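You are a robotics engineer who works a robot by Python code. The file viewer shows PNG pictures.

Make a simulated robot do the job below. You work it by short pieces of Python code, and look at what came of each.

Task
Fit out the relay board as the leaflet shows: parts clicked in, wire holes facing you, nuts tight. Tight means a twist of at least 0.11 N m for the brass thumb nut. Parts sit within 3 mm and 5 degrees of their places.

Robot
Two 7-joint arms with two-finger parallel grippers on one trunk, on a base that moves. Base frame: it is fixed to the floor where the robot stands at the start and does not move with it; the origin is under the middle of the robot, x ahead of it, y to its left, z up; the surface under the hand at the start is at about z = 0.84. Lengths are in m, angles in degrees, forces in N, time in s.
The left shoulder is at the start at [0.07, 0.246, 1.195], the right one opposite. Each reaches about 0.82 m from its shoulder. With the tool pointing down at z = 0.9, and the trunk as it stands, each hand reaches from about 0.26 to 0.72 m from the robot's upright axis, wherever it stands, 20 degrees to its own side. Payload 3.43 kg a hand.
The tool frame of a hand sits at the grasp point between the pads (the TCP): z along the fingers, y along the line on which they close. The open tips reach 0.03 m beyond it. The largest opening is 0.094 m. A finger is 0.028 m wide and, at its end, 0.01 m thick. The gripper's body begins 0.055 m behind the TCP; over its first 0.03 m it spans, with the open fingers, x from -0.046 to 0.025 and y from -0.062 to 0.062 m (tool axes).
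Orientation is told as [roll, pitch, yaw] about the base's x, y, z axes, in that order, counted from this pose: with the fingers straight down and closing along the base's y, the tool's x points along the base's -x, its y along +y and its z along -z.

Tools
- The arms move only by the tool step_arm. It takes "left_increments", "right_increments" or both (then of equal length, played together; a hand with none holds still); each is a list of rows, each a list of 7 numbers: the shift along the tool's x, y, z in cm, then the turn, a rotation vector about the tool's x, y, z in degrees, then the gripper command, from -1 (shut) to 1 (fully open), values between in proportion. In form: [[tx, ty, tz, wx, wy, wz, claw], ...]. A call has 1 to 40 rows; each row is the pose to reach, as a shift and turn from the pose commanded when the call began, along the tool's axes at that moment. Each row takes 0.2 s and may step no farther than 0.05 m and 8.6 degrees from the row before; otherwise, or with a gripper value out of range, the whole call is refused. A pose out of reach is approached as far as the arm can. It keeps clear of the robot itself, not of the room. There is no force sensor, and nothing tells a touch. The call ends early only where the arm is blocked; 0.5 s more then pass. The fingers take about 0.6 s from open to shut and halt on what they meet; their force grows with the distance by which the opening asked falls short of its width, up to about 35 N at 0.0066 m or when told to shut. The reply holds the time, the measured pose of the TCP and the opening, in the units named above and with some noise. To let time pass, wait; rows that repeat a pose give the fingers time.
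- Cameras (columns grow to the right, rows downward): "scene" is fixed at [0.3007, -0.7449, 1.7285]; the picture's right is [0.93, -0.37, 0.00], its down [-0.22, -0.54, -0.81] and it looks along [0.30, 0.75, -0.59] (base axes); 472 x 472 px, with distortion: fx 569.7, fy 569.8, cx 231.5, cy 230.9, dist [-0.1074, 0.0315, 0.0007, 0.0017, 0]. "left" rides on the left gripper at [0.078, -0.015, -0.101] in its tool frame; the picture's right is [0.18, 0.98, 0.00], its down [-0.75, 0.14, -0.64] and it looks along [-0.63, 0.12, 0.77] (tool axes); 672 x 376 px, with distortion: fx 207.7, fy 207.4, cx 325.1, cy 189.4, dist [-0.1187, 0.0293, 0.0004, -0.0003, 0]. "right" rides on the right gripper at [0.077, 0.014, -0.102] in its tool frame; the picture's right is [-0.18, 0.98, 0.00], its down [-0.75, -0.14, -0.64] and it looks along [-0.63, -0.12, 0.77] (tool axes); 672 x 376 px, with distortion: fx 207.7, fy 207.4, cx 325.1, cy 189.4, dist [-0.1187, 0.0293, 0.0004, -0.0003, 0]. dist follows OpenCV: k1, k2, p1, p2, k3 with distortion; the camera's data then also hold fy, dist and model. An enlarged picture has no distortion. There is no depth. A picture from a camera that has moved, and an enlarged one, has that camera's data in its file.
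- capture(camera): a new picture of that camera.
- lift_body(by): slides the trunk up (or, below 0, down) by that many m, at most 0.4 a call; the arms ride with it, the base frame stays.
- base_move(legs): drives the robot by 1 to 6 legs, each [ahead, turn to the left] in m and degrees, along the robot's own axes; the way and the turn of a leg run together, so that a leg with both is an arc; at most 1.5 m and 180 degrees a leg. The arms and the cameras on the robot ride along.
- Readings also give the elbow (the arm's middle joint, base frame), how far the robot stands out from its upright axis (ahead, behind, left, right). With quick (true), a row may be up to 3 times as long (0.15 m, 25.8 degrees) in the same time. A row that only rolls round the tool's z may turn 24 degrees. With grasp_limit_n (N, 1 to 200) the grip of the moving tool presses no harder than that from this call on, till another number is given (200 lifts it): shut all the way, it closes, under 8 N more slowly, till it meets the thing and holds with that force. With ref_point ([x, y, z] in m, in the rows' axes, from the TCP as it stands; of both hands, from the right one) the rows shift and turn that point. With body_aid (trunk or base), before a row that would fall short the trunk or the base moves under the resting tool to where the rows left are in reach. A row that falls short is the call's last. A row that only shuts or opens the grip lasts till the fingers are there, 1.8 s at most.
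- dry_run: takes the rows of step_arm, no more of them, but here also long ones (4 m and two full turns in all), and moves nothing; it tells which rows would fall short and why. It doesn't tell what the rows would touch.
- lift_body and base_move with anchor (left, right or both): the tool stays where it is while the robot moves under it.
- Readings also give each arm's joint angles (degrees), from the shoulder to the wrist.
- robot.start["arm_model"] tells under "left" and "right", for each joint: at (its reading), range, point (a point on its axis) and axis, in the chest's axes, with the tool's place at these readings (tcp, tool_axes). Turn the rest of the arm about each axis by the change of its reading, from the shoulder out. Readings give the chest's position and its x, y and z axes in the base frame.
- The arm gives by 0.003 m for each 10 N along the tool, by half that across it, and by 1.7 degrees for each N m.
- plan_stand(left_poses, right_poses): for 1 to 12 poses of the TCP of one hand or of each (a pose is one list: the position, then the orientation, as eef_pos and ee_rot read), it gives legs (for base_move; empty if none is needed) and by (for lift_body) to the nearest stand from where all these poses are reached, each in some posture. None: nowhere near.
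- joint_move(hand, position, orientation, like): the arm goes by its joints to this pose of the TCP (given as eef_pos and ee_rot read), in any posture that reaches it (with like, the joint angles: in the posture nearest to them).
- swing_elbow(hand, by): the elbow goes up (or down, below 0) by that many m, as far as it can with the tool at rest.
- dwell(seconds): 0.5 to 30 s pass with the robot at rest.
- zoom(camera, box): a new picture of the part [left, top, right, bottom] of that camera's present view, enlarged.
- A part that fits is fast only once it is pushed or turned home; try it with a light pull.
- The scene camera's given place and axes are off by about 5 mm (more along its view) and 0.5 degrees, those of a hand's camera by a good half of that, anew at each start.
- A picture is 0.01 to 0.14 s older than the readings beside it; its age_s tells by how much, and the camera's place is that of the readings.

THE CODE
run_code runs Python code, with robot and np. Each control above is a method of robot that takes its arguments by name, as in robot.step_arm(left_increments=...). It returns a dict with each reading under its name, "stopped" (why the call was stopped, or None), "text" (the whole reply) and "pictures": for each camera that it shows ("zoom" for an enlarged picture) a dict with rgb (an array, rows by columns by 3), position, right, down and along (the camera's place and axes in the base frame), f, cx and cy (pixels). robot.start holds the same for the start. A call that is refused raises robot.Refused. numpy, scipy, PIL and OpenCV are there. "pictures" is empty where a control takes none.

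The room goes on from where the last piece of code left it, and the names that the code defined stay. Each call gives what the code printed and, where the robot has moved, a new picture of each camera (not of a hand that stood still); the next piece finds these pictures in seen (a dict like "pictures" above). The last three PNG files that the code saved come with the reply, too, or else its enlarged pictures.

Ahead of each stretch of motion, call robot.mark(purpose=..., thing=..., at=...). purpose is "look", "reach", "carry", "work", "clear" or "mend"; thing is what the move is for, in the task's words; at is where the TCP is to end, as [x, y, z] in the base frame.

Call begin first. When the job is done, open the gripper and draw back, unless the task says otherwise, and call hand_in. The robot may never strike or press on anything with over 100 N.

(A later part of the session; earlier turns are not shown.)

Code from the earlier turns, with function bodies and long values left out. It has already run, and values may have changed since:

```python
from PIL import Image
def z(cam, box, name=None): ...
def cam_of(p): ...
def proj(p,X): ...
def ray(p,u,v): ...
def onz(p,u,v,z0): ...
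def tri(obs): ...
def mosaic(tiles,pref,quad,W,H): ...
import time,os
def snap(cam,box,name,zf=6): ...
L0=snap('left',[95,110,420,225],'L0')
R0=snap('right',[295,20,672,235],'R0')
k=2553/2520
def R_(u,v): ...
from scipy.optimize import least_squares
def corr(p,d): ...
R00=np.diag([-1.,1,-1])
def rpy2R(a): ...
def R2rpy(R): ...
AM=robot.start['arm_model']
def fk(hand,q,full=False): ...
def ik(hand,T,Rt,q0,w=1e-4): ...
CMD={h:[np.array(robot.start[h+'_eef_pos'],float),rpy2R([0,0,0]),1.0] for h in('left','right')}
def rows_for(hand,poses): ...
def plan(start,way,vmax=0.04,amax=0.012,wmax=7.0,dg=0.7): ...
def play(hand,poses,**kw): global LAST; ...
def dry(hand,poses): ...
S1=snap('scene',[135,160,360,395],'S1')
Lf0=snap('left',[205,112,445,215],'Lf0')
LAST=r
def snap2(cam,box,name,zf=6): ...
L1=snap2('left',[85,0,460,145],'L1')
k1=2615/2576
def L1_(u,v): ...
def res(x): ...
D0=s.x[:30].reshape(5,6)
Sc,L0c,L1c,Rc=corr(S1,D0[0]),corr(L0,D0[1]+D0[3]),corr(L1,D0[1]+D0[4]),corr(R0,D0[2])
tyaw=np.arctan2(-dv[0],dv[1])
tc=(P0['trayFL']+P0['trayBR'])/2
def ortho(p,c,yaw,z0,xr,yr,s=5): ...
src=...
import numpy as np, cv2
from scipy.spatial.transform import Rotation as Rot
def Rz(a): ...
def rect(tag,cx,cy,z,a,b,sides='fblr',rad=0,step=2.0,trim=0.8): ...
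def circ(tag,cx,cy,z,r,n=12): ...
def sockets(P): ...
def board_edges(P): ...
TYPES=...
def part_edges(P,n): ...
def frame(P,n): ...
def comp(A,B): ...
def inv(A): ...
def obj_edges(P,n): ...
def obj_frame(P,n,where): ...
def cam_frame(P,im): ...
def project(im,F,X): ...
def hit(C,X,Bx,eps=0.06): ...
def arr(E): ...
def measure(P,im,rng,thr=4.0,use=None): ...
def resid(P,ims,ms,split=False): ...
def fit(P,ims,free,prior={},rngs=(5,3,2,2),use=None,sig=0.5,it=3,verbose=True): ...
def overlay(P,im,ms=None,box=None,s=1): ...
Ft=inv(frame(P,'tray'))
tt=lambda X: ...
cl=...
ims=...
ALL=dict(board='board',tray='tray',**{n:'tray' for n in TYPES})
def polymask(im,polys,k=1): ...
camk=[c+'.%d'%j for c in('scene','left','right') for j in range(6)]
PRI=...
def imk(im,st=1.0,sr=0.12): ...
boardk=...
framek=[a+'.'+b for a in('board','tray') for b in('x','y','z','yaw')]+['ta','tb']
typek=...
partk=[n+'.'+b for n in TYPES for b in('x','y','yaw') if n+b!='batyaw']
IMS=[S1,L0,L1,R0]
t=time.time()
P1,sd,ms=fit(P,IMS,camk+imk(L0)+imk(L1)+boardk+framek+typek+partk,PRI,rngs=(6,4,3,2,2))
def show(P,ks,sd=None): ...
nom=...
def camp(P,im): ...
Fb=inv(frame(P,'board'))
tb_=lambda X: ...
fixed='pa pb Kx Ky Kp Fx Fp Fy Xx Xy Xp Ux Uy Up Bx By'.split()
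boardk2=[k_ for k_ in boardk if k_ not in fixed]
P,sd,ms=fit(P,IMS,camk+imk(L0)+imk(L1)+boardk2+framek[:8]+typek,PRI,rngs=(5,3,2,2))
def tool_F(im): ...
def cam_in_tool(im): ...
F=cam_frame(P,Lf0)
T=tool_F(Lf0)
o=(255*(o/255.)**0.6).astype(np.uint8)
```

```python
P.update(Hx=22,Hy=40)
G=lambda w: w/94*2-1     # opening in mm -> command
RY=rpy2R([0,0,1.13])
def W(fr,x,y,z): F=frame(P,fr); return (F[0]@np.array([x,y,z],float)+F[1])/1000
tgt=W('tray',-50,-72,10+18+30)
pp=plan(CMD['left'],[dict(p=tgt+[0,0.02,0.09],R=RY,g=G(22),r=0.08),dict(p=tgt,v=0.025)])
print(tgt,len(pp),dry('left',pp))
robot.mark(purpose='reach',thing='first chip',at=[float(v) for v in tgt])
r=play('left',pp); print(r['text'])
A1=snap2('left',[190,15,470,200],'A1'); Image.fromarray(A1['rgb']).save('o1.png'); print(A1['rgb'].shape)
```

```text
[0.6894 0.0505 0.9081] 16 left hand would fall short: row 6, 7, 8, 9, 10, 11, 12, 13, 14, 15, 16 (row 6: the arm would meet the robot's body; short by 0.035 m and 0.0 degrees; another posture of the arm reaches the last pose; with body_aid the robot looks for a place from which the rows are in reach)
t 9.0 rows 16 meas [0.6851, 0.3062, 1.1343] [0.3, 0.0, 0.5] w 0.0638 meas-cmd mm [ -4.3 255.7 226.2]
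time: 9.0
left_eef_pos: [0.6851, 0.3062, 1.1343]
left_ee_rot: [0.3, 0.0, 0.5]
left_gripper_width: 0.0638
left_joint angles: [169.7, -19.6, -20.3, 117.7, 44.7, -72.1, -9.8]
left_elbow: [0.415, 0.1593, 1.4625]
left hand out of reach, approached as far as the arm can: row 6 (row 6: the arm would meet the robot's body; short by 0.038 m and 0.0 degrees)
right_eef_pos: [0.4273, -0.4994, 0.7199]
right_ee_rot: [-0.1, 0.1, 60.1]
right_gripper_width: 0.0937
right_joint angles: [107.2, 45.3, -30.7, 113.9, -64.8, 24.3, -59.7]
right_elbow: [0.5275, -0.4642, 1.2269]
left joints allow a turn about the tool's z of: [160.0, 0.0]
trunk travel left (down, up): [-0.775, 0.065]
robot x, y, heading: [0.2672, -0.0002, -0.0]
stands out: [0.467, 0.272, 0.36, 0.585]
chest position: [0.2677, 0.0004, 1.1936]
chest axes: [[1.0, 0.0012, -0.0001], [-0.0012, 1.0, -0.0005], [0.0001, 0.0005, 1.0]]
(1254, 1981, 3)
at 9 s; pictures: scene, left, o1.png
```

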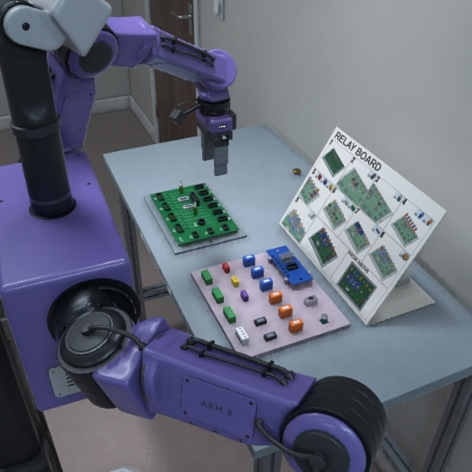

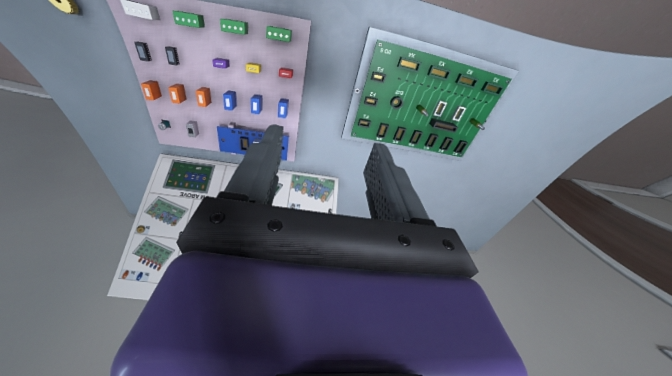

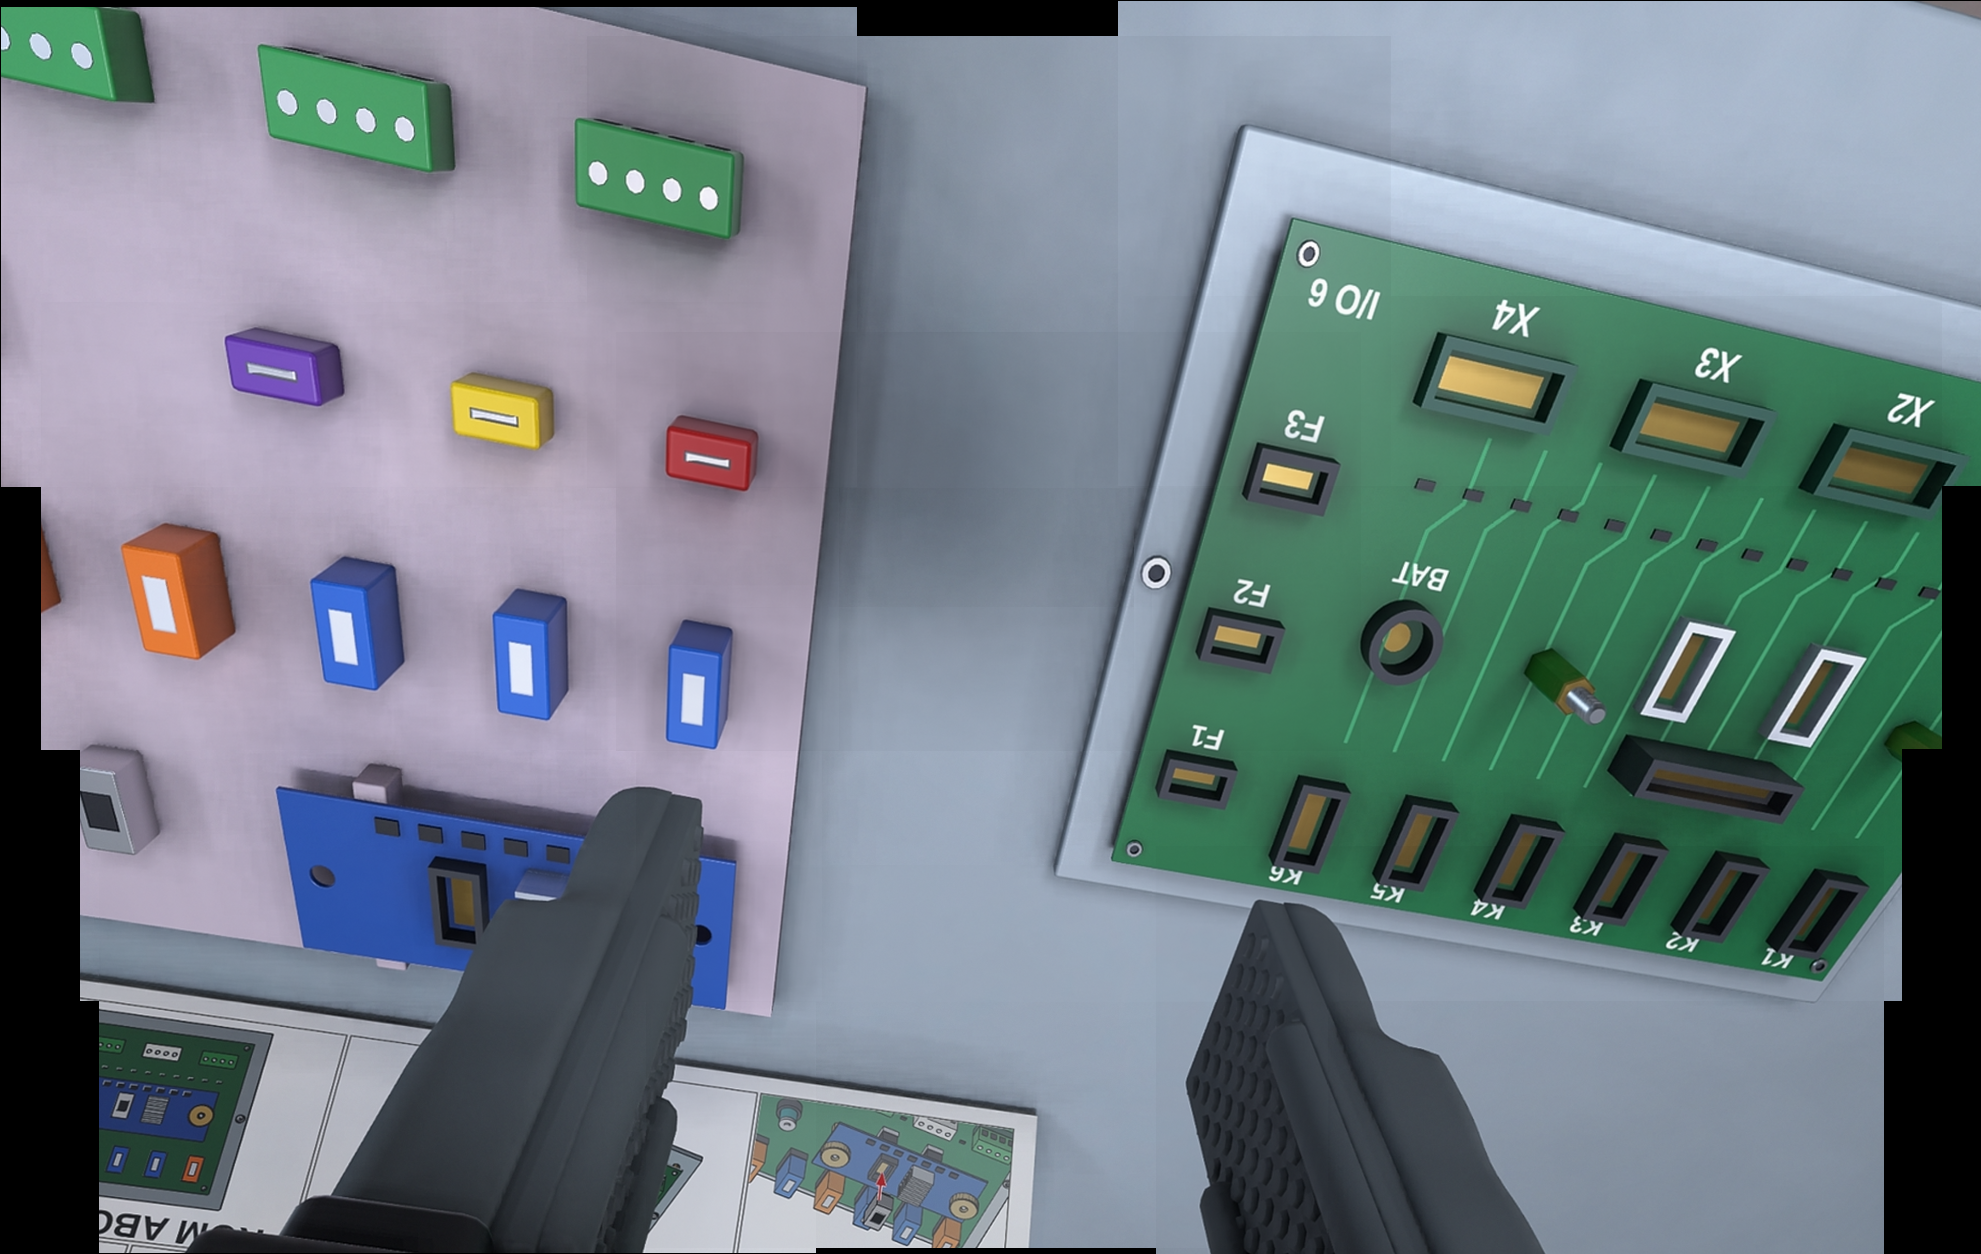

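```python
def ik_sw(T,Rt,sw,q0,hand='left'):
    """swivel: 0 = elbow straight up, positive = outwards"""
    rg=np.array(AM[hand]['range'])
    def f(q):
        t,R,Pj=fk(hand,q,True); return np.r_[(t-T),0.2*Rot.from_matrix(R@Rt.T).as_rotvec(),0.1*np.radians(swivel(Pj)-sw)]
    s=least_squares(f,q0,method='lm'); q=s.x
    return q,np.linalg.norm(s.fun),np.minimum(q-rg[:,0],rg[:,1]-q).min(),fk(hand,q,True)[2][3]
def swivel(Pj):
    S,E,Wr=Pj[1],Pj[3],Pj[5]; a=(Wr-S)/np.linalg.norm(Wr-S); up=np.array([0,0,1.])-a*a[2]; up/=np.linalg.norm(up); out=np.cross(up,a)
    return np.degrees(np.arctan2((E-S)@out,(E-S)@up))
CH=np.array([0.268,0,1.195]); qn=np.array(LAST['left_joint angles']); print('now',swivel(fk('left',qn,True)[2]))
for n,T in dict(now=(0.685,0.306,1.134),chip1=(0.69,0.003,0.882),wh=(.636,.022,.885),nut1=(.651,-.09,.872),bat=(.82,.005,.885),g3=(.631,.226,.885),g3up=(.631,.226,.96),X4=(.63,.438,.9),X1=(.626,.606,.9),K1=(.748,.617,.9)).items():
    q=qn; print(n)
    for sw in (10,30,50,70):
        q,e,m,E=ik_sw(np.array(T)-CH,RY,sw,q); print('   ',sw,q.round(),'%.0e'%e,'margin %.0f'%m,(E+CH).round(3))
```

```text
now -23.355285491431488
now
    10 [176.  10.  -6. 118.   8. -68.  19.] 4e-16 margin -6 [0.386 0.299 1.477]
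    30 [177.  28.   3. 118. -11. -75.  39.] 2e-16 margin -7 [0.383 0.38  1.449]
    50 [173.  46.  13. 118. -23. -88.  57.] 3e-16 margin -3 [0.39  0.449 1.397]
    70 [ 162.   63.   32.  118.  -29. -105.   73.] 3e-16 margin 8 [0.408 0.496 1.327]
chip1
    10 [130. -19.  28. 101. -11. -34.  59.] 2e-16 margin 4 [0.56  0.139 1.35 ]
    30 [122.  -5.  37. 101. -40. -44.  83.] 2e-16 margin 18 [0.595 0.202 1.325]
    50 [110.   7.  49. 101. -57. -59.  97.] 5e-16 margin 30 [0.617 0.258 1.278]
    70 [ 97.  16.  63. 101. -67. -76. 105.] 4e-16 margin 39 [0.623 0.3   1.214]
wh
    10 [ 136.  -18.   31.  114. -212.   26.  232.] 3e-16 margin -60 [0.544 0.144 1.374]
    30 [ 126.   -3.   38.  114. -250.   39.  253.] 4e-16 margin -86 [0.584 0.213 1.346]
    50 [ 114.   10.   48.  114. -274.   56.  257.] 3e-16 margin -110 [0.61  0.275 1.295]
    70 [  99.   20.   62.  114. -293.   75.  252.] 3e-16 margin -129 [0.617 0.322 1.225]
nut1
    10 [129. -31.  34.  92.  -8. -38.  70.] 4e-16 margin -8 [0.539 0.082 1.327]
    30 [119. -19.  43.  92. -36. -47.  92.] 3e-16 margin 4 [0.582 0.132 1.304]
    50 [107.  -9.  53.  92. -53. -60. 105.] 2e-16 margin 14 [0.613 0.178 1.261]
    70 [ 94.  -1.  65.  92. -65. -76. 114.] 3e-16 margin 22 [0.627 0.214 1.203]
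bat
    10 [115. -18.  19.  68.   1. -55.  49.] 2e-15 margin 5 [0.597 0.145 1.282]
    30 [109.  -8.  34.  68. -22. -60.  63.] 3e-16 margin 15 [0.615 0.19  1.265]
    50 [101.   1.  49.  68. -41. -70.  74.] 3e-16 margin 24 [0.626 0.229 1.233]
    70 [ 91.   7.  66.  68. -56. -82.  82.] 3e-16 margin 30 [0.629 0.256 1.19 ]
g3
    10 [140.   7.   6. 131. -41. -15.  49.] 6e-16 margin 13 [0.546 0.278 1.396]
    30 [136.  26.  13. 131. -69. -33.  77.] 2e-16 margin 13 [0.54  0.366 1.366]
    50 [129.  44.  23. 131. -76. -53.  85.] 3e-16 margin 13 [0.523 0.439 1.311]
    70 [112.  60.  43. 131. -80. -73.  90.] 3e-16 margin 13 [0.495 0.487 1.236]
g3up
    10 [156.   8.   6. 135. -18. -28.  34.] 6e-16 margin 9 [0.482 0.284 1.445]
    30 [153.  27.  12. 135. -48. -41.  64.] 2e-16 margin 9 [0.483 0.373 1.413]
    50 [146.  46.  22. 135. -60. -60.  79.] 3e-16 margin 9 [0.479 0.446 1.353]
    70 [129.  62.  41. 135. -64. -81.  89.] 2e-16 margin 9 [0.47  0.494 1.272]
X4
    10 [149.  29. -24. 120. -21. -25.  -3.] 3e-16 margin 21 [0.489 0.398 1.392]
    30 [158.  46. -22. 120. -52. -38.  26.] 2e-16 margin 12 [0.437 0.462 1.363]
    50 [170.  63. -24. 120. -65. -56.  39.] 2e-16 margin 0 [0.386 0.51  1.309]
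    70 [202.  79. -46. 120. -71. -76.  47.] 1e-16 margin -32 [0.344 0.534 1.236]
X1
    10 [147.  44. -35.  93.  -6. -41. -28.] 3e-15 margin 23 [0.464 0.461 1.346]
    30 [161.  57. -33.  93. -33. -50.  -7.] 3e-16 margin 9 [0.409 0.498 1.322]
    50 [181.  70. -38.  93. -50. -63.   7.] 3e-16 margin -11 [0.36  0.525 1.277]
    70 [231.  79. -74.  93. -62. -79.  16.] 3e-16 margin -61 [0.323 0.536 1.217]
K1
    10 [122.  43. -13.  63.   3. -59. -19.] 3e-16 margin 48 [0.528 0.45  1.28 ]
    30 [124.  55.   3.  63. -20. -64.  -6.] 2e-16 margin 46 [0.495 0.481 1.264]
    50 [119.  65.  24.  63. -38. -73.   4.] 5e-16 margin 51 [0.466 0.504 1.234]
    70 [ 97.  74.  61.  63. -53. -84.  12.] 4e-16 margin 61 [0.445 0.517 1.193]
at 9 s; pictures: none, as the robot has not moved
```

```python
tgt=W('tray',-50,-72,10+45+30)
qt,e,m,E=ik_sw(tgt-CH,RY,33,np.array([122,-5,37,101,-40,-44,83.])); print(qt.round(1),e,m,E+CH)
path=[fk('left',qn+(qt-qn)*s_) for s_ in np.linspace(0,1,9)]
for T,R_t in path: print((T+CH).round(3),R2rpy(R_t).round())
assert min(T[2]+CH[2] for T,_ in path)>0.925 and max(T[0]+CH[0] for T,_ in path)<0.85
robot.mark(purpose='reach',thing='first chip',at=[float(v) for v in tgt])
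r=robot.joint_move(hand='left',position=[float(v) for v in tgt],orientation=[0,0,1.13],like=[float(v) for v in qt]); LAST=r; print(r['text'])
CMD['left']=[tgt.copy(),RY,G(63.8)]
A2=snap2('left',[190,30,450,200],'A2'); Image.fromarray(cv2.resize(A2['rgb'],None,fx=.5,fy=.5,interpolation=cv2.INTER_AREA)).save('o1.png'); print(A2['rgb'].shape)
```

```text
[129.4   6.5  38.4 109.9 -40.3 -49.   81.4] 1.1605888943920947e-16 29.52794842153393 [0.5764 0.2607 1.3612]
[0.685 0.304 1.136] [ 0. -0.  0.]
[0.682 0.289 1.093] [5. 7. 1.]
[0.68  0.271 1.056] [10. 12.  2.]
[0.679 0.248 1.022] [13. 14.  1.]
[0.68  0.219 0.993] [15. 13. -0.]
[0.681 0.185 0.968] [14. 11. -1.]
[0.683 0.144 0.948] [12.  8. -2.]
[0.686 0.098 0.937] [ 7.  4. -1.]
[0.689 0.05  0.935] [0. 0. 1.]
time: 11.2
left_eef_pos: [0.6882, 0.05, 0.9343]
left_ee_rot: [0.3, 0.1, 0.9]
left_gripper_width: 0.0638
left_joint angles: [131.0, 4.0, 36.8, 109.8, -37.2, -47.0, 78.7]
left_elbow: [0.5725, 0.2479, 1.3678]
right_eef_pos: [0.4274, -0.4999, 0.7194]
right_ee_rot: [-0.1, 0.1, 60.1]
right_gripper_width: 0.0937
right_joint angles: [107.0, 45.3, -30.5, 113.7, -64.7, 24.3, -59.8]
right_elbow: [0.5275, -0.4642, 1.2269]
trunk travel left (down, up): [-0.775, 0.065]
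robot x, y, heading: [0.2672, -0.0002, -0.0]
stands out: [0.475, 0.272, 0.318, 0.586]
chest position: [0.2662, -0.0009, 1.1945]
chest axes: [[1.0, 0.0012, -0.0002], [-0.0012, 1.0, 0.0002], [0.0002, -0.0002, 1.0]]
(1138, 1814, 3)
at 11 s; pictures: scene, left, o1.png
```

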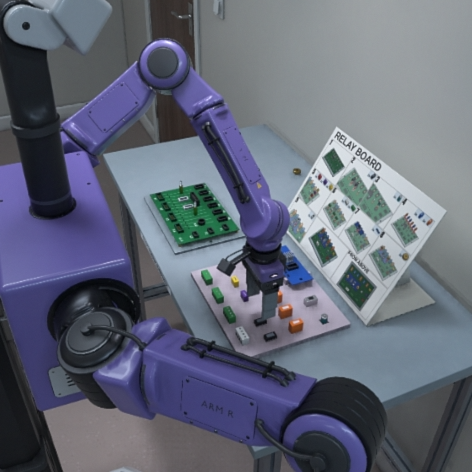

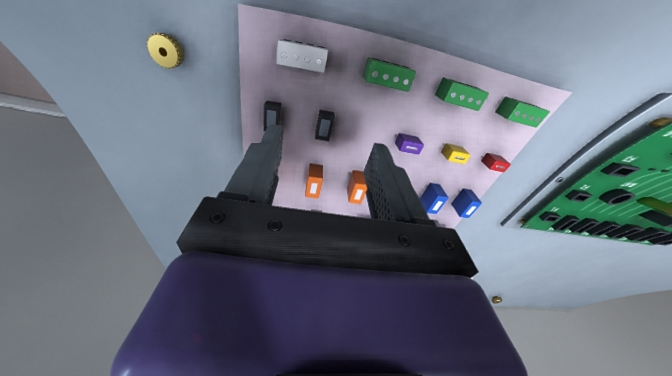

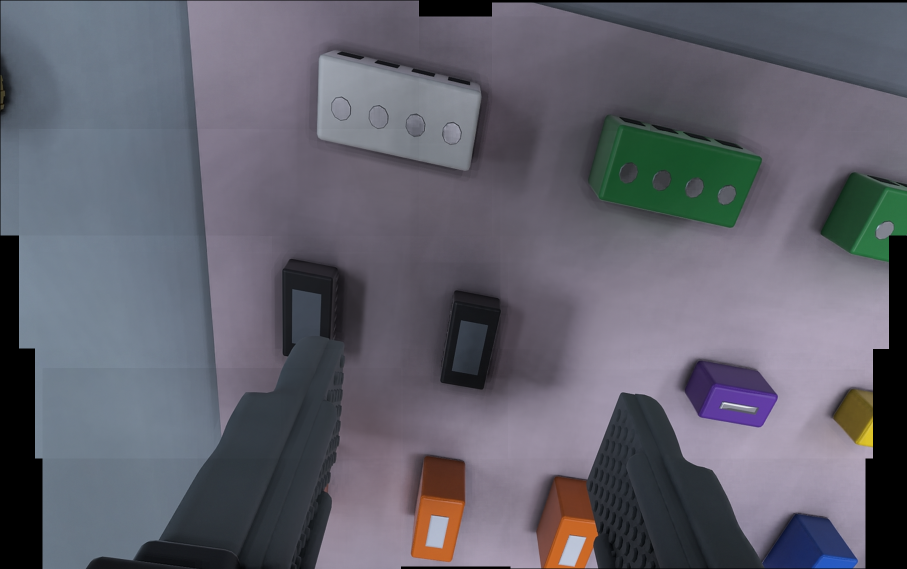

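```python
CT0=cam_in_tool(L0); U,_,Vt=np.linalg.svd(CT0[0]); CT0=(U@Vt,np.array([78.,-15,-101]))
def CTf(P):
    d=np.array([P['left.%d'%i] for i in range(6)]); return (CT0[0]@Rot.from_rotvec(d[3:],degrees=True).as_matrix(),CT0[1]+CT0[0]@d[:3])
CT=CTf(P)
def gmask(im,w=None,extra=()):
    w=im['read']['left_gripper_width']*1000 if w is None else w
    m=np.zeros(im['rgb'].shape[:2],np.uint8); bx=[(-50,27,-66,66,-62,-42)]+list(extra)
    for s_ in(-1,1): bx+=[(-16,16.5,s_*(w/2-1.5),s_*(w/2+12.5),8,31.5),(-17,17.5,s_*(w/2-2),s_*(w/2+22),-45,13)]
    for b in bx:
        c=np.array([[x,y,z_] for x in b[0:2] for y in b[2:4] for z_ in b[4:6]],float); u,d=project(im,CT,c)
        cv2.fillConvexPoly(m,cv2.convexHull(np.int32(np.clip(u,-2e4,2e4))),1)
    im['mask']=m
for im in (A1,A2): im['objs']=dict(ALL); gmask(im)
P,sd,ms=fit(P,[A1,A2],imk(A1)+imk(A2),PRI,rngs=(14,8,4,2))
IMS=[S1,L0,L1,R0,A1,A2]
P,sd,ms=fit(P,IMS,camk+imk(L0)+imk(L1)+imk(A1)+imk(A2)+framek[:8]+typek,PRI,rngs=(3,2))
show(P,camk[6:12]+imk(L0)+imk(L1)+imk(A1)+imk(A2));show(P,framek[:8]);show(P,typek)
CT=CTf(P); print(CT[1])
def toolpose(P,im): return comp(cam_frame(P,im),inv(CT))
for im in (L0,L1,A1,A2):
    T=toolpose(P,im); print(im['name'],T[1].round(2),R2rpy(T[0]).round(2),'read',im['read']['left_eef_pos'],im['read']['left_ee_rot'])
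def fortho(im,x0,y0,s_=12,sgn=1):
    zs=np.arange(36,-10,-1/s_); ys=sgn*(y0+np.arange(-5,22,1/s_)); Y,Z=np.meshgrid(ys,zs)
    u,_=project(im,CT,np.stack([np.full_like(Y,x0),Y,Z],-1)); u=u.astype(np.float32)
    o=cv2.remap(im['rgb'],u[...,0],u[...,1],cv2.INTER_CUBIC); o=(255*(o/255.)**0.6).astype(np.uint8).copy()
    o[6*s_,::4]=(255,255,0); o[::4,5*s_]=(255,255,0); return o
Image.fromarray(np.hstack([fortho(im,14,w/2,sgn=sg) for sg in(-1,1) for im,w in((Lf0,93.9),(A1,63.8))])).save('o1.png')
```

```text
edges 3215 mad px 0.15
edges 14979 mad px 0.14
left.0 -0.61, left.1 2.78, left.2 -1.07, left.3 -0.39, left.4 0.35, left.5 -0.11, L0.0 -0.66, L0.1 -0.12, L0.2 0.30, L0.3 -0.07, L0.4 -0.05, L0.5 0.01, L1.0 0.46, L1.1 -0.26, L1.2 -0.27, L1.3 -0.07, L1.4 0.01, L1.5 0.02, A1.0 0.54, A1.1 0.24, A1.2 -0.18, A1.3 0.08, A1.4 0.06, A1.5 0.01, A2.0 -0.16, A2.1 0.10, A2.2 0.44, A2.3 0.10, A2.4 -0.06, A2.5 0.02
board.x 690.53, board.y 507.57, board.z 858.14, board.yaw 1.11, tray.x 737.96, tray.y 123.42, tray.z 850.08, tray.yaw 1.11
C_z 10.12, C_a 25.67, C_b 13.70, C_la 16.03, C_lb 8.06, R_z 25.16, R_a 27.87, R_b 14.79, R_la 13.99, R_lb 6.02, Q_z 18.00, Q_a 11.89, Q_b 21.81, Q_la 2.55, Q_lb 11.24, M_z 17.00, M_a 27.94, M_b 15.17, M_la 12.06, M_lb 9.04, T_z 19.03, T_a 16.06, T_b 35.88, T_dx 1.02, T_dp 8.40, T_dr 2.05, B_z 16.50, B_r 6.78, B_nh 0.86, B_nr 2.16, D_z 18.15, D_a 55.71, D_b 139.88, D_hx -0.01, D_hy 59.97, D_hr 3.75, D_sx 0.45, D_sy -10.18, D_sa 27.69, D_sb 15.76, D_sh 7.37, D_sw 2.34
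[  76.4759  -15.3399 -103.6093]
L0 [ 415.93  414.22 1198.66] [-0.07  0.05  0.11] read [0.4164, 0.4143, 1.199] [0.0, 0.1, 0.1]
L1 [ 684.6   414.79 1198.15] [-0.08  0.14  0.15] read [0.6846, 0.4137, 1.1973] [0.0, 0.2, 0.2]
A1 [ 684.35  306.48 1134.48] [0.21 0.12 0.67] read [0.6851, 0.3062, 1.1343] [0.3, 0.0, 0.5]
A2 [688.84  50.71 934.5 ] [ 0.21 -0.02  1.13] read [0.6882, 0.05, 0.9343] [0.3, 0.1, 0.9]
at 11 s; pictures: o1.png
```

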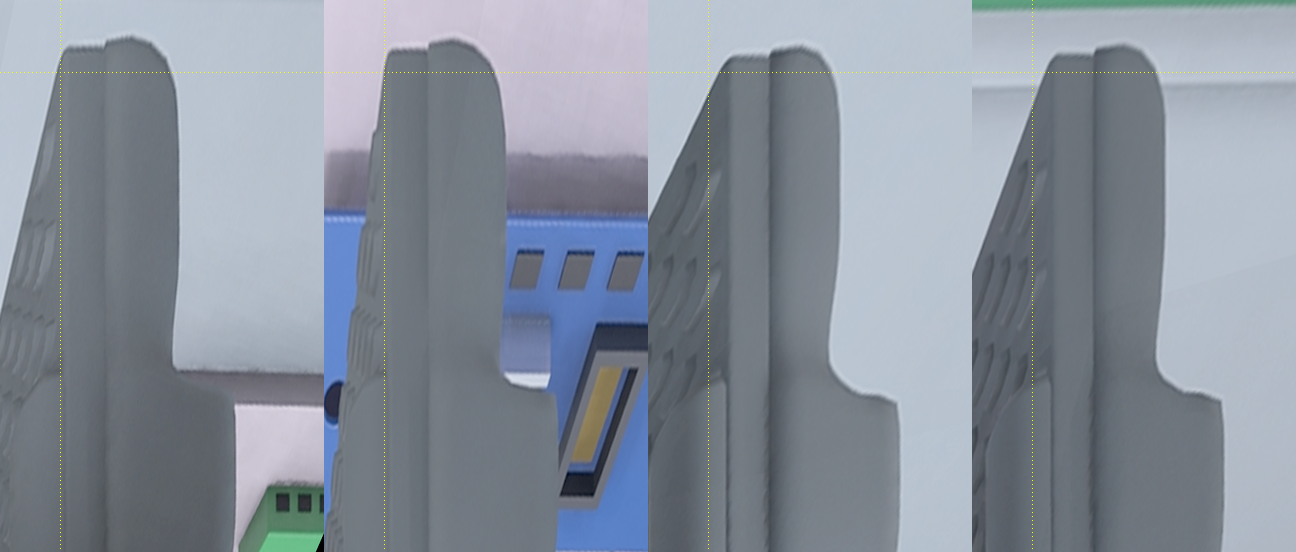

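```python
T=toolpose(P,A2); u,_=project(S1,cam_frame(P,S1),T[1])
c=proj(seen['scene'],T[1]/1000)[0]
S2=snap('scene',[c[0]-39,c[1]-35,c[0]+39,c[1]+43],'S2'); S2['objs']=dict(ALL)
Fs=comp(inv(T),cam_frame(P,S2))
def sortho(im,F,y0,s_=10):
    Z,X=np.meshgrid(np.arange(-10,40,1/s_),np.arange(22,-22,-1/s_),indexing='ij')
    u,_=project(im,F,np.stack([X,np.full_like(X,y0),Z],-1)); u=u.astype(np.float32)
    o=cv2.remap(im['rgb'],u[...,0],u[...,1],cv2.INTER_CUBIC); o=(255*(o/255.)**0.6).astype(np.uint8).copy()
    o[40*s_,::4]=(255,255,0); o[::4,8*s_]=(255,255,0); o[::4,36*s_]=(255,255,0); return o
Image.fromarray(np.hstack([sortho(S2,Fs,0.7+31.9+0.5),sortho(Lf0,CT,0.7+46.95+.5),sortho(A1,CT,0.7+31.9+.5)])).save('o1.png')
Image.fromarray(S2['rgb']).save('o2.png')
```

```text
at 11 s; pictures: o1.png, o2.png
```

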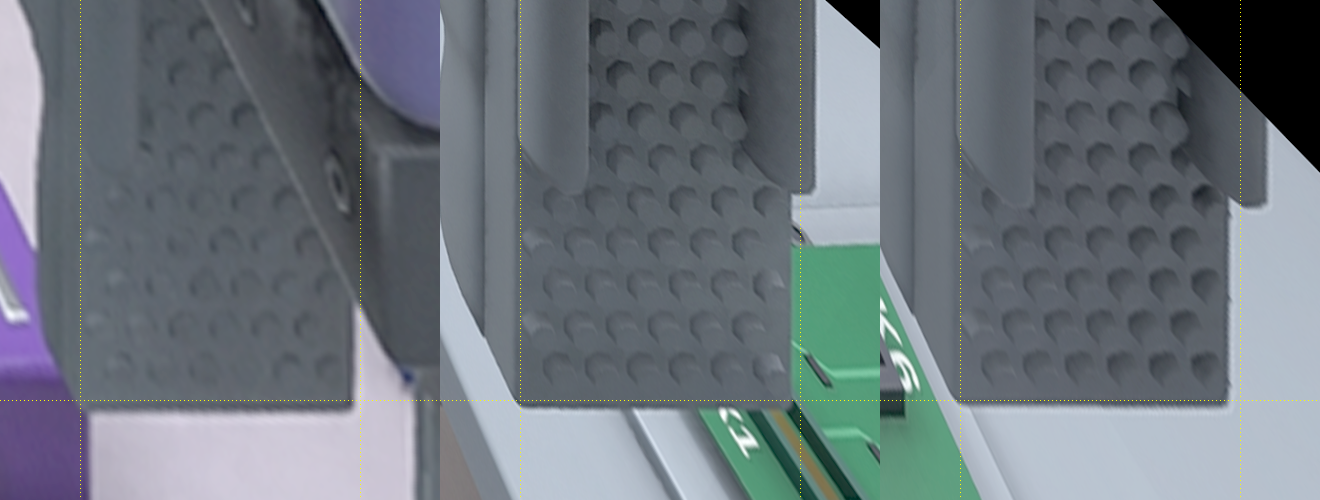

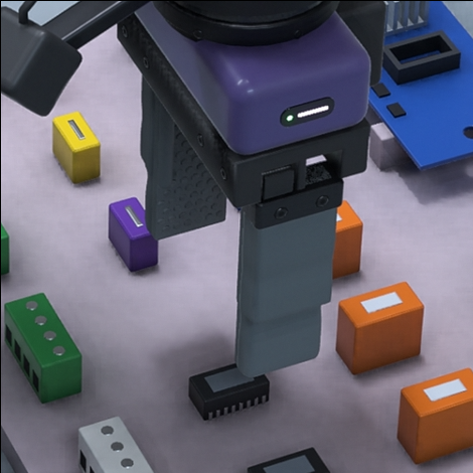

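```python
CT=comp(inv((Rot.from_rotvec([-0.15,0,0],degrees=True).as_matrix(),np.array([0.3,0.7+0.15*np.pi/180*-20,1.3]))),CTf(P)); print(CT[1])
def go(way,hand='left',grip=None,**kw):
    pp=plan(CMD[hand],way,**kw); d=dry(hand,pp)
    if not d.startswith('every row is in reach'): raise RuntimeError(d)
    r=play(hand,pp,**({} if grip is None else dict(grasp_limit_n=grip)))
    if 'out of reach' in r['text'] or r['stopped']: print(r['text']); raise RuntimeError('short')
    return r
def mark(p,t,at): robot.mark(purpose=p,thing=t,at=[round(float(v),4) for v in at])
WHERE=dict(ALL); NL=[0]; IM={}
def look(box=(215,55,435,200),held=None,rngs=(14,7,3,2),use=None,quiet=False):
    NL[0]+=1; im=snap2('left',list(box),'V%d'%NL[0]); IM[im['name']]=im
    im['objs']={n:w for n,w in WHERE.items() if n!=held and w is not None}
    extra=[]
    if held:
        F=HELD[held]; t=TYPES.get(held,'N'); a,b,h=DIM[t]; c=F[1]; extra=[(c[0]-a/2-1.5,c[0]+a/2+1.5,c[1]-b/2-1,c[1]+b/2+1,c[2]-1,c[2]+h+1.5)]
    gmask(im,extra=extra)
    Q,sd,ms=fit(P,[im],imk(im,1.5,0.3),PRI,rngs=rngs,use=use,verbose=False)
    for k_ in imk(im): P[k_]=Q[k_]
    im['ms']=ms[0]; rr=resid(P,[im],ms); T=toolpose(P,im); im['T']=T
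    im['off']=(im['cmd'][0]*1000-T[1],Rot.from_matrix(im['cmd'][1]@T[0].T).as_rotvec(degrees=True))
    if not quiet: print(im['name'],'n',len(rr),'mad %.2f'%np.median(np.abs(rr)),'inl %.2f'%np.mean(np.abs(rr)<1),'sd',np.round([sd[k_] for k_ in imk(im)],2),'cmd-true',im['off'][0].round(2),im['off'][1].round(2))
    return im
def rel(im,fr):
    T=comp(inv(frame(P,fr)),im['T']); return T[1],R2rpy(T[0])
def cmd_for(Tw,off): return dict(p=(Tw[1]+off[0])/1000,R=Rot.from_rotvec(off[1],degrees=True).as_matrix()@Tw[0])
def toolat(fr,x,y,z_,yaw=0): return comp(frame(P,fr),(rpy2R([0,0,yaw]),np.array([x,y,z_],float)))
def pic(im,name='o1.png',box=None,s=0.6,ms=None,gam=0.7):
    o=overlay(P,im,ms if ms is not None else {},box,s) if ms is not False else overlay(P,im,None,box,s)
    Image.fromarray((255*(o/255.)**gam).astype(np.uint8)).save(name)
HELD={}; DIM=dict(C=(26,14,17),R=(28,15,33),Q=(12,22,26),T=(16,36,27),M=(28,16,25),B=(14,14,28),D=(56,140,20),N=(25,25,10))
A2['T']=toolpose(P,A2); offT=(CMD['left'][0]*1000-A2['T'][1],Rot.from_matrix(CMD['left'][1]@A2['T'][0].T).as_rotvec(degrees=True)); print(offT)
c=cmd_for(toolat('tray',-50,-72,32.3),offT)
mark('reach','first chip',c['p'])
go([dict(c,p=c['p']+[0,0,0.018],g=G(23),v=0.02),dict(c,v=0.01)])
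V=look(); print(rel(V,'tray')); pic(V,ms=V['ms'])
```

```text
[  76.1759  -15.7128 -104.9508]
(array([ 0.883 , -0.8737,  1.8575]), array([-0.3644,  0.0091, -0.0045]))
t 12.9 rows 6 meas [0.6901, 0.0499, 0.8839] [-0.3, 0.2, 0.9] w 0.0227 meas-cmd mm [-0.1  0.3 -0.3]
V1 n 329 mad 0.31 inl 0.89 sd [0.02 0.02 0.03 0.03 0.04 0.01] cmd-true [ 0.92 -1.21  1.12] [-0.15 -0.13 -0.04]
(array([-50.0339, -71.6604,  33.0406]), array([-0.2086,  0.1467,  0.034 ]))
at 13 s; pictures: scene, left, o1.png
```

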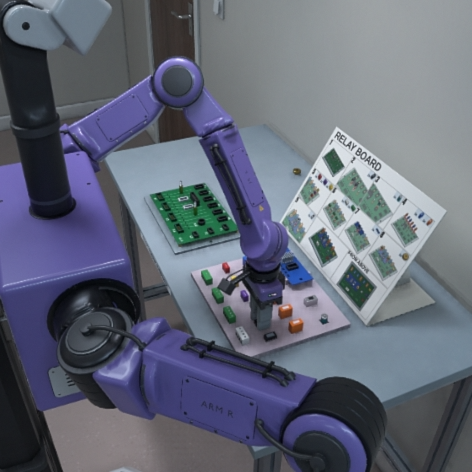

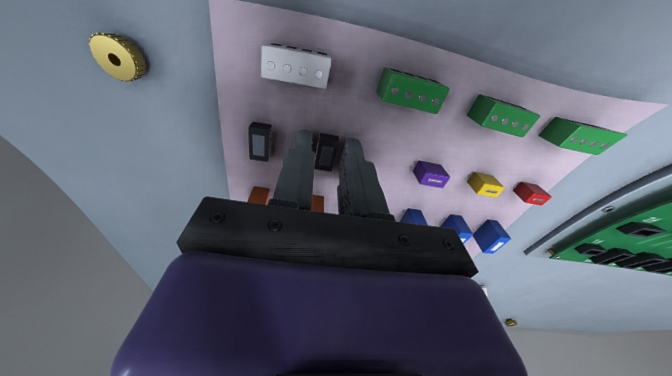

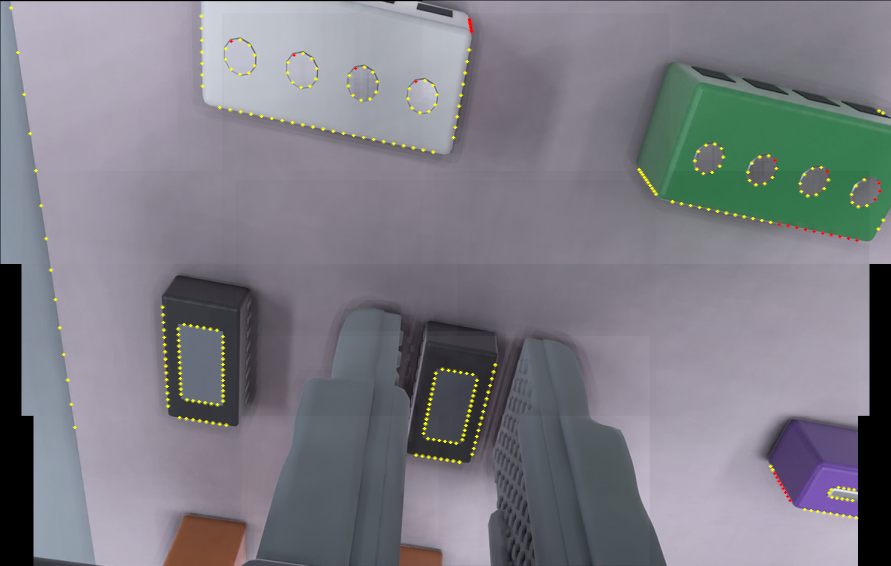

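```python
_plan=plan
def plan(start,way,**kw):
    pp=_plan(start,way,**kw); g=start[2]; gend=pp[-1][2]; out=[]; dmin=3.5/47
    for p,R,gg in pp:
        if abs(gg-gend)<dmin: g=gend if abs(gend-g)>1e-9 and abs(gg-start[2])>1e-9 else g
        elif abs(gg-g)>=dmin: g=gg
        out.append((p,R,g))
    out[-1]=(out[-1][0],out[-1][1],gend); return out
def fit_part(im,n,F0,free='x y z yaw',rngs=(6,3,2),pri={},skip=()):
    """pose of part n in the world from picture im (camera pose fixed); returns its pose in the tool frame"""
    key=im['name']+':'+n; Q=dict(P); e=Rot.from_matrix(F0[0]).as_euler('xyz',degrees=True)
    for k_,v in zip('x y z roll pitch yaw'.split(),[*F0[1],*e]): Q[key+'.'+k_]=v
    j=dict(im); j['objs']={n:key}; j['skip']=skip; gmask(j,w=max(im['read']['left_gripper_width']*1000,DIM[TYPES[n]][1])+2.0)
    ks=[key+'.'+k_ for k_ in free.split()]
    Q,sd,ms=fit(Q,[j],ks,{k_:(Q[k_],pri.get(k_.split('.')[-1],1.0)) for k_ in ks},rngs=rngs,verbose=False)
    rr=resid(Q,[j],ms); F=frame(Q,key); H=comp(inv(im['T']),F)
    print(' ',n,'n',len(rr),'mad %.2f'%np.median(np.abs(rr)),'in tool',H[1].round(2),Rot.from_matrix(R00@H[0]).as_euler('xyz',degrees=True).round(2),'sd',np.round([sd[k_] for k_ in ks],2))
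    im['part']=(Q,j,ms[0]); return F,H
c=cmd_for(toolat('tray',-50,-72,32.3),V['off'])
r=play('left',[(c['p'],c['R'],CMD['left'][2]),(c['p'],c['R'],-1)])
WHERE['chip2']=None; HELD['chip2']=comp(inv(toolat('tray',-50,-72,32.3)),obj_frame(P,'chip2','tray'))
V=look(box=(215,30,470,200),held='chip2'); print(rel(V,'tray'))
F,H=fit_part(V,'chip2',obj_frame(P,'chip2','tray'),pri=dict(z=0.1),skip=('T.l','T.r')); print(comp(inv(frame(P,'tray')),F)[1]); HELD['chip2']=H
def cropbox(im,Xt,hw=160,hh=160):
    u,_=project(im,CT,np.array(Xt,float)); return [u[0]-hw,u[1]-hh,u[0]+hw,u[1]+hh]
def ppic(im,name='o1.png',s=1.5,c=(0,0,30),hw=160,hh=160):
    Q,j,m=im['part']; o=overlay(Q,j,m,cropbox(im,c,hw,hh),s); Image.fromarray((255*(o/255.)**0.6).astype(np.uint8)).save(name)
ppic(V)
```

```text
t 13.6 rows 2 meas [0.6905, 0.0489, 0.8843] [0.2, 0.1, 1.0] w 0.0127 meas-cmd mm [ 0.2 -0.4  0.8]
V2 n 347 mad 0.32 inl 0.86 sd [0.02 0.02 0.03 0.02 0.04 0.01] cmd-true [ 0.43 -0.89  0.65] [-0.41 -0.13 -0.02]
(array([-49.5159, -72.3306,  32.7641]), array([ 0.2613, -0.0095, -0.0158]))
  chip2 n 28 mad 0.08 in tool [ 0.21 -0.03 22.65] [-0.26  0.01 -0.27] sd [0.07 0.04 0.1  0.4 ]
[-49.7186 -72.2537  10.1107]
at 14 s; pictures: scene, left, o1.png
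```

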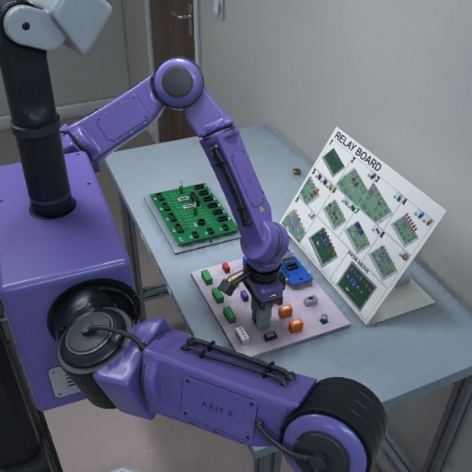

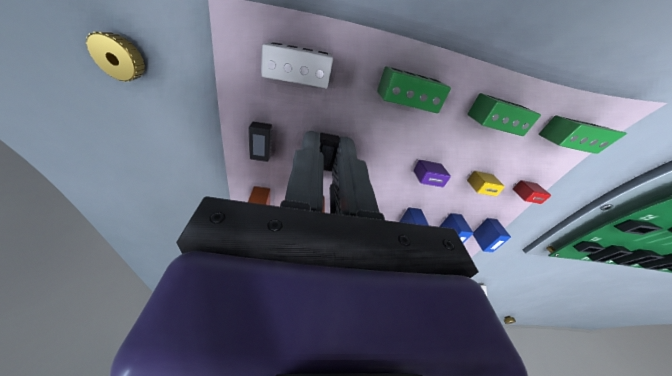

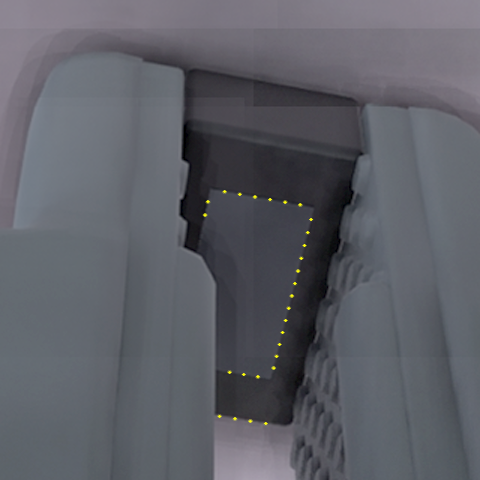

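```python
def part_target(n,x,y,ztop,fr='board'):
    """tool pose that puts the held part's top centre at x,y,ztop of the frame"""
    H=HELD[n]; T=toolat(fr,x,y,ztop); return (T[0],T[1]-T[0]@H[1])
offB=(np.array([0.5,-0.9,1.2]),np.array([-0.2,-0.1,0]))
c=cmd_for(part_target('chip2',-5,62,16+11),offB)
p0=CMD['left'][0]
mark('carry','first chip',c['p'])
go([dict(p=p0+[0,0,0.012],v=0.008),dict(p=[p0[0],p0[1],0.957],r=0.045),dict(p=[c['p'][0],c['p'][1],0.957],R=c['R'],r=0.035),dict(c,v=0.015)])
V=look(box=(215,30,470,200),held='chip2'); print(rel(V,'board'))
F,H=fit_part(V,'chip2',comp(V['T'],HELD['chip2']),pri=dict(z=0.03),skip=('T.l','T.r')); print(comp(inv(frame(P,'board')),F)[1])
pic(V,ms=V['ms']); ppic(V,'o2.png',s=2,c=(0,0,36),hw=130,hh=150)
```

```text
t 18.2 rows 20 meas [0.6855, 0.5695, 0.9102] [-0.2, -0.1, 1.0] w 0.0127 meas-cmd mm [0.5 0.9 1.2]
V3 n 571 mad 0.32 inl 0.98 sd [0.04 0.04 0.04 0.05 0.05 0.01] cmd-true [ 0.54 -1.55  0.62] [-0.18 -0.    0.04]
(array([-4.8257, 62.6799, 50.235 ]), array([-0.0207, -0.095 , -0.0433]))
  chip2 n 28 mad 0.13 in tool [ 0.19 -0.03 22.65] [-0.26  0.01 -0.31] sd [0.05 0.04 0.03 0.39]
[-4.9817 62.6446 27.5824]
at 18 s; pictures: scene, left, o1.png, o2.png
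```

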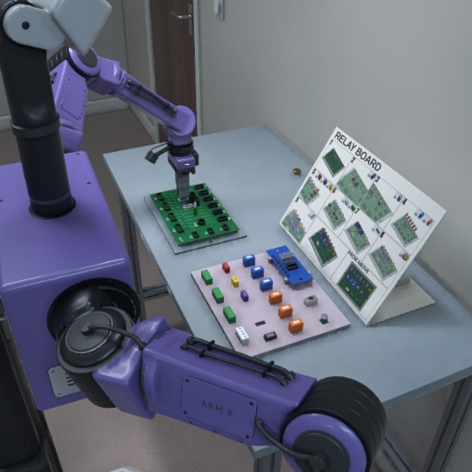

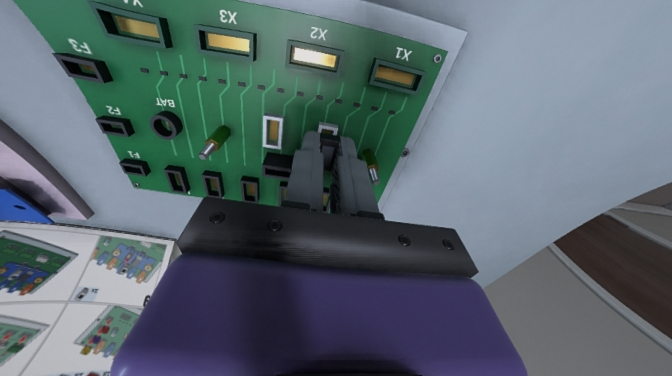

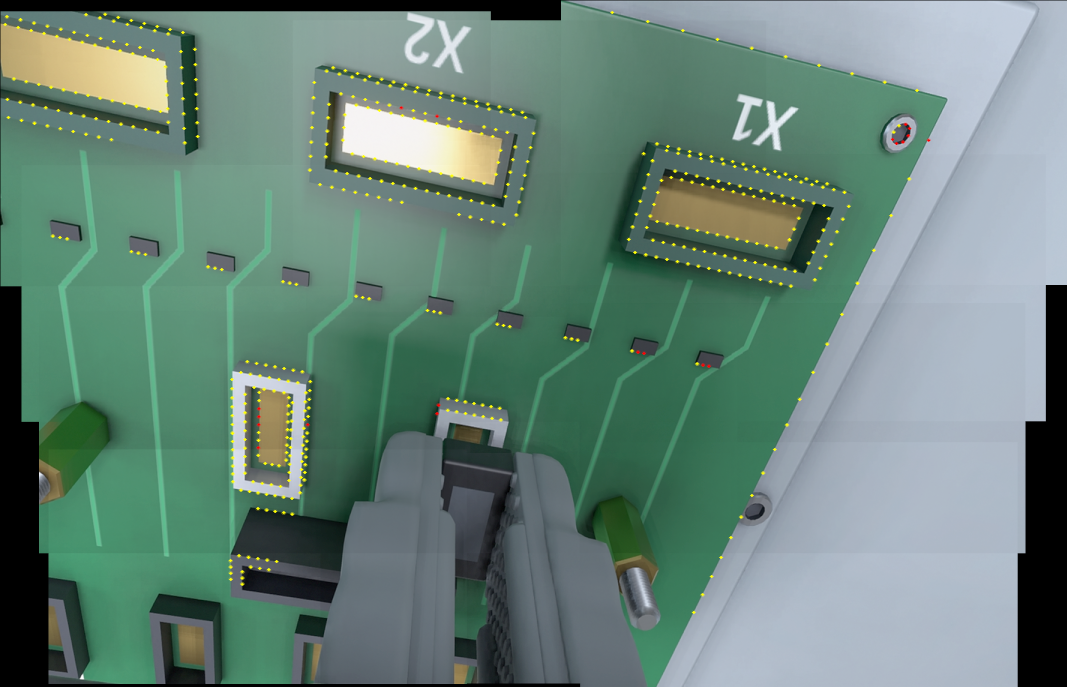

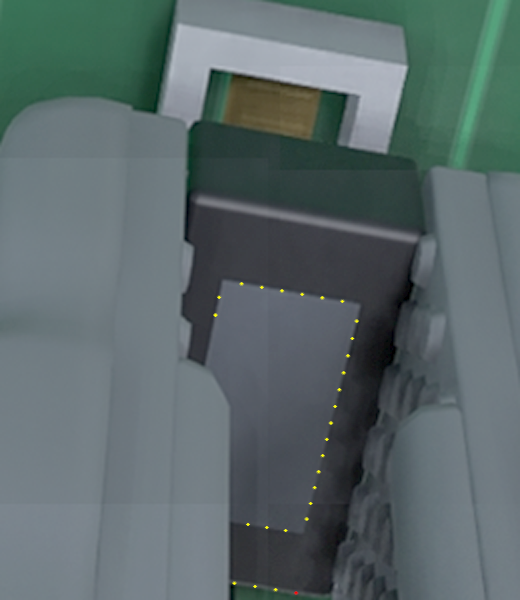

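```python
def side(X,name='o2.png',s=1.6,half=20):
    c=proj(corr(seen['scene'],np.r_[[P['scene.%d'%i]/1000 for i in range(3)],np.radians([P['scene.%d'%i] for i in range(3,6)])]),np.array(X)/1000)[0]
    p=robot.zoom(camera='scene',box=[float(c[0]-39),float(c[1]-39),float(c[0]+39.6),float(c[1]+39.6)])['pictures']['zoom']
    p=dict(p,cam='scene',name='Sx',objs={}); u,_=project(p,cam_frame(P,p),np.array(X,float)); h=half*6
    p['box']=[u[0]-h,u[1]-h,u[0]+h,u[1]+h]; o=overlay(P,p,{},p['box'],s); p['crop']=(255*(o/255.)**0.65).astype(np.uint8)
    if name: Image.fromarray(p['crop']).save(name)
    return p
p_=side(F[1]-[0,0,10],'o1.png',s=2.5)
close=[IM['V1'],IM['V3']]
IMS=[S1,L0,L1,R0,A1,A2]+close
typek2=typek+['C_r','R_r','Q_r','T_r','M_r']
P,sd,ms=fit(P,IMS,camk+sum([imk(i) for i in IMS if i['cam']=='left'],[])+framek[:8]+typek2+[k_ for k_ in boardk2 if k_ not in('Hx','Hy')],PRI,rngs=(2,2))
show(P,camk[6:12]);show(P,framek[:8]);show(P,typek2);show(P,boardk2)
D=resid(P,IMS,ms,True)
for im in IMS: print(im['name'],'%.2f'%np.median(np.abs(np.concatenate([v for k_,v in D.items() if k_[0]==im['name']]))),end='; ')
V=IM['V3']; V['T']=toolpose(P,V); print(rel(V,'board'))
```

```text
edges 16095 mad px 0.14
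left.0 -0.80, left.1 2.97, left.2 -0.91, left.3 -0.41, left.4 0.33, left.5 -0.07
board.x 690.75, board.y 507.51, board.z 858.17, board.yaw 1.08, tray.x 737.95, tray.y 123.31, tray.z 850.08, tray.yaw 1.07
C_z 10.12, C_a 25.50, C_b 13.61, C_la 16.03, C_lb 8.05, R_z 25.15, R_a 27.73, R_b 14.59, R_la 13.99, R_lb 6.02, Q_z 17.91, Q_a 11.48, Q_b 21.35, Q_la 2.58, Q_lb 11.25, M_z 16.96, M_a 27.51, M_b 14.43, M_la 12.07, M_lb 9.05, T_z 19.05, T_a 16.08, T_b 35.92, T_dx 1.00, T_dp 8.40, T_dr 2.06, B_z 16.52, B_r 6.78, B_nh 0.87, B_nr 2.16, D_z 18.16, D_a 55.72, D_b 139.89, D_hx -0.01, D_hy 59.98, D_hr 3.75, D_sx 0.43, D_sy -10.17, D_sa 27.70, D_sb 15.75, D_sh 7.38, D_sw 2.32, C_r 0.48, R_r 0.78, Q_r 0.62, T_r 0.85, M_r 0.13
Ka 27.55, Kb 15.59, Kh 7.95, Kw 2.49, Kga 19.18, Kgb 7.09, gz 0.16, Fa 12.61, Fb 21.61, Fh 7.96, Fw 2.52, Fga 4.06, Fgb 13.08, Xa 15.63, Xb 35.62, Xh 7.94, Xw 2.47, Xga 7.03, Xgb 27.05, Ua 26.66, Ub 14.67, Uh 5.94, Uw 2.52, Uga 18.02, Ugb 6.05, Hx 22.00, Hy 40.00, Ha 11.63, Hb 49.59, Hh 19.99, Hw 2.48, Bh 9.91, Bro 10.38, Bri 7.51, sx -36.76, sy 106.50, sp 14.00, sz 1.12, cx 79.00, cy 123.99, cz 1.55, cr 1.44
S1 0.16; L0 0.13; L1 0.15; R0 0.30; A1 0.12; A2 0.27; V1 0.24; V3 0.12; (array([-4.8526, 62.7007, 50.2769]), array([-0.0514, -0.1222, -0.046 ]))
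at 18 s; pictures: o1.png
```

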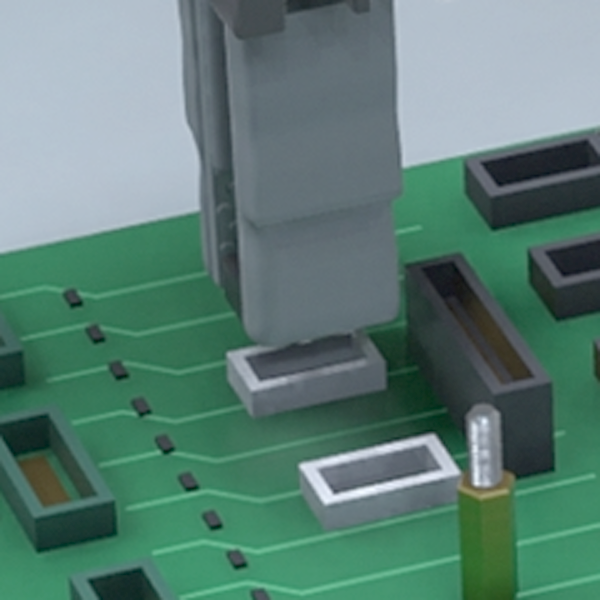

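```python
def upd(im):
    T=toolpose(P,im); im['T']=T; im['off']=(im['cmd'][0]*1000-T[1],Rot.from_matrix(im['cmd'][1]@T[0].T).as_rotvec(degrees=True))
upd(V)
def prel(im,n,fr='board'):
    F=comp(inv(frame(P,fr)),comp(im['T'],HELD[n])); print('  ',n,'top at',F[1].round(2),'tool rpy',rel(im,fr)[1].round(2)); return F[1]
c=cmd_for(part_target('chip2',-5,62,23.0),V['off']); c['R']=CMD['left'][1]
print((c['p']-CMD['left'][0])*1000)
mark('carry','first chip',c['p'])
go([dict(c,v=0.003)])
BB=(215,45,440,195)
V=look(box=BB,held='chip2'); prel(V,'chip2'); ppic_=lambda im,name='o1.png',s=1.5,c=(0,0,34),hw=130,hh=150: pic(im,name,cropbox(im,c,hw,hh),s,gam=0.6)
ppic_(V)
```

```text
[ 0.0718 -0.673  -4.6235]
t 18.9 rows 2 meas [0.6862, 0.5683, 0.9047] [-0.1, -0.1, 1.0] w 0.0127 meas-cmd mm [1.1 0.4 0.3]
V4 n 499 mad 0.11 inl 1.00 sd [0.03 0.04 0.04 0.04 0.04 0.01] cmd-true [-0.43 -0.86  0.27] [-0.21 -0.02  0.07]
   chip2 top at [-4.24 61.34 23.27] tool rpy [ 0.   -0.08 -0.04]
at 19 s; pictures: scene, left, o1.png
```

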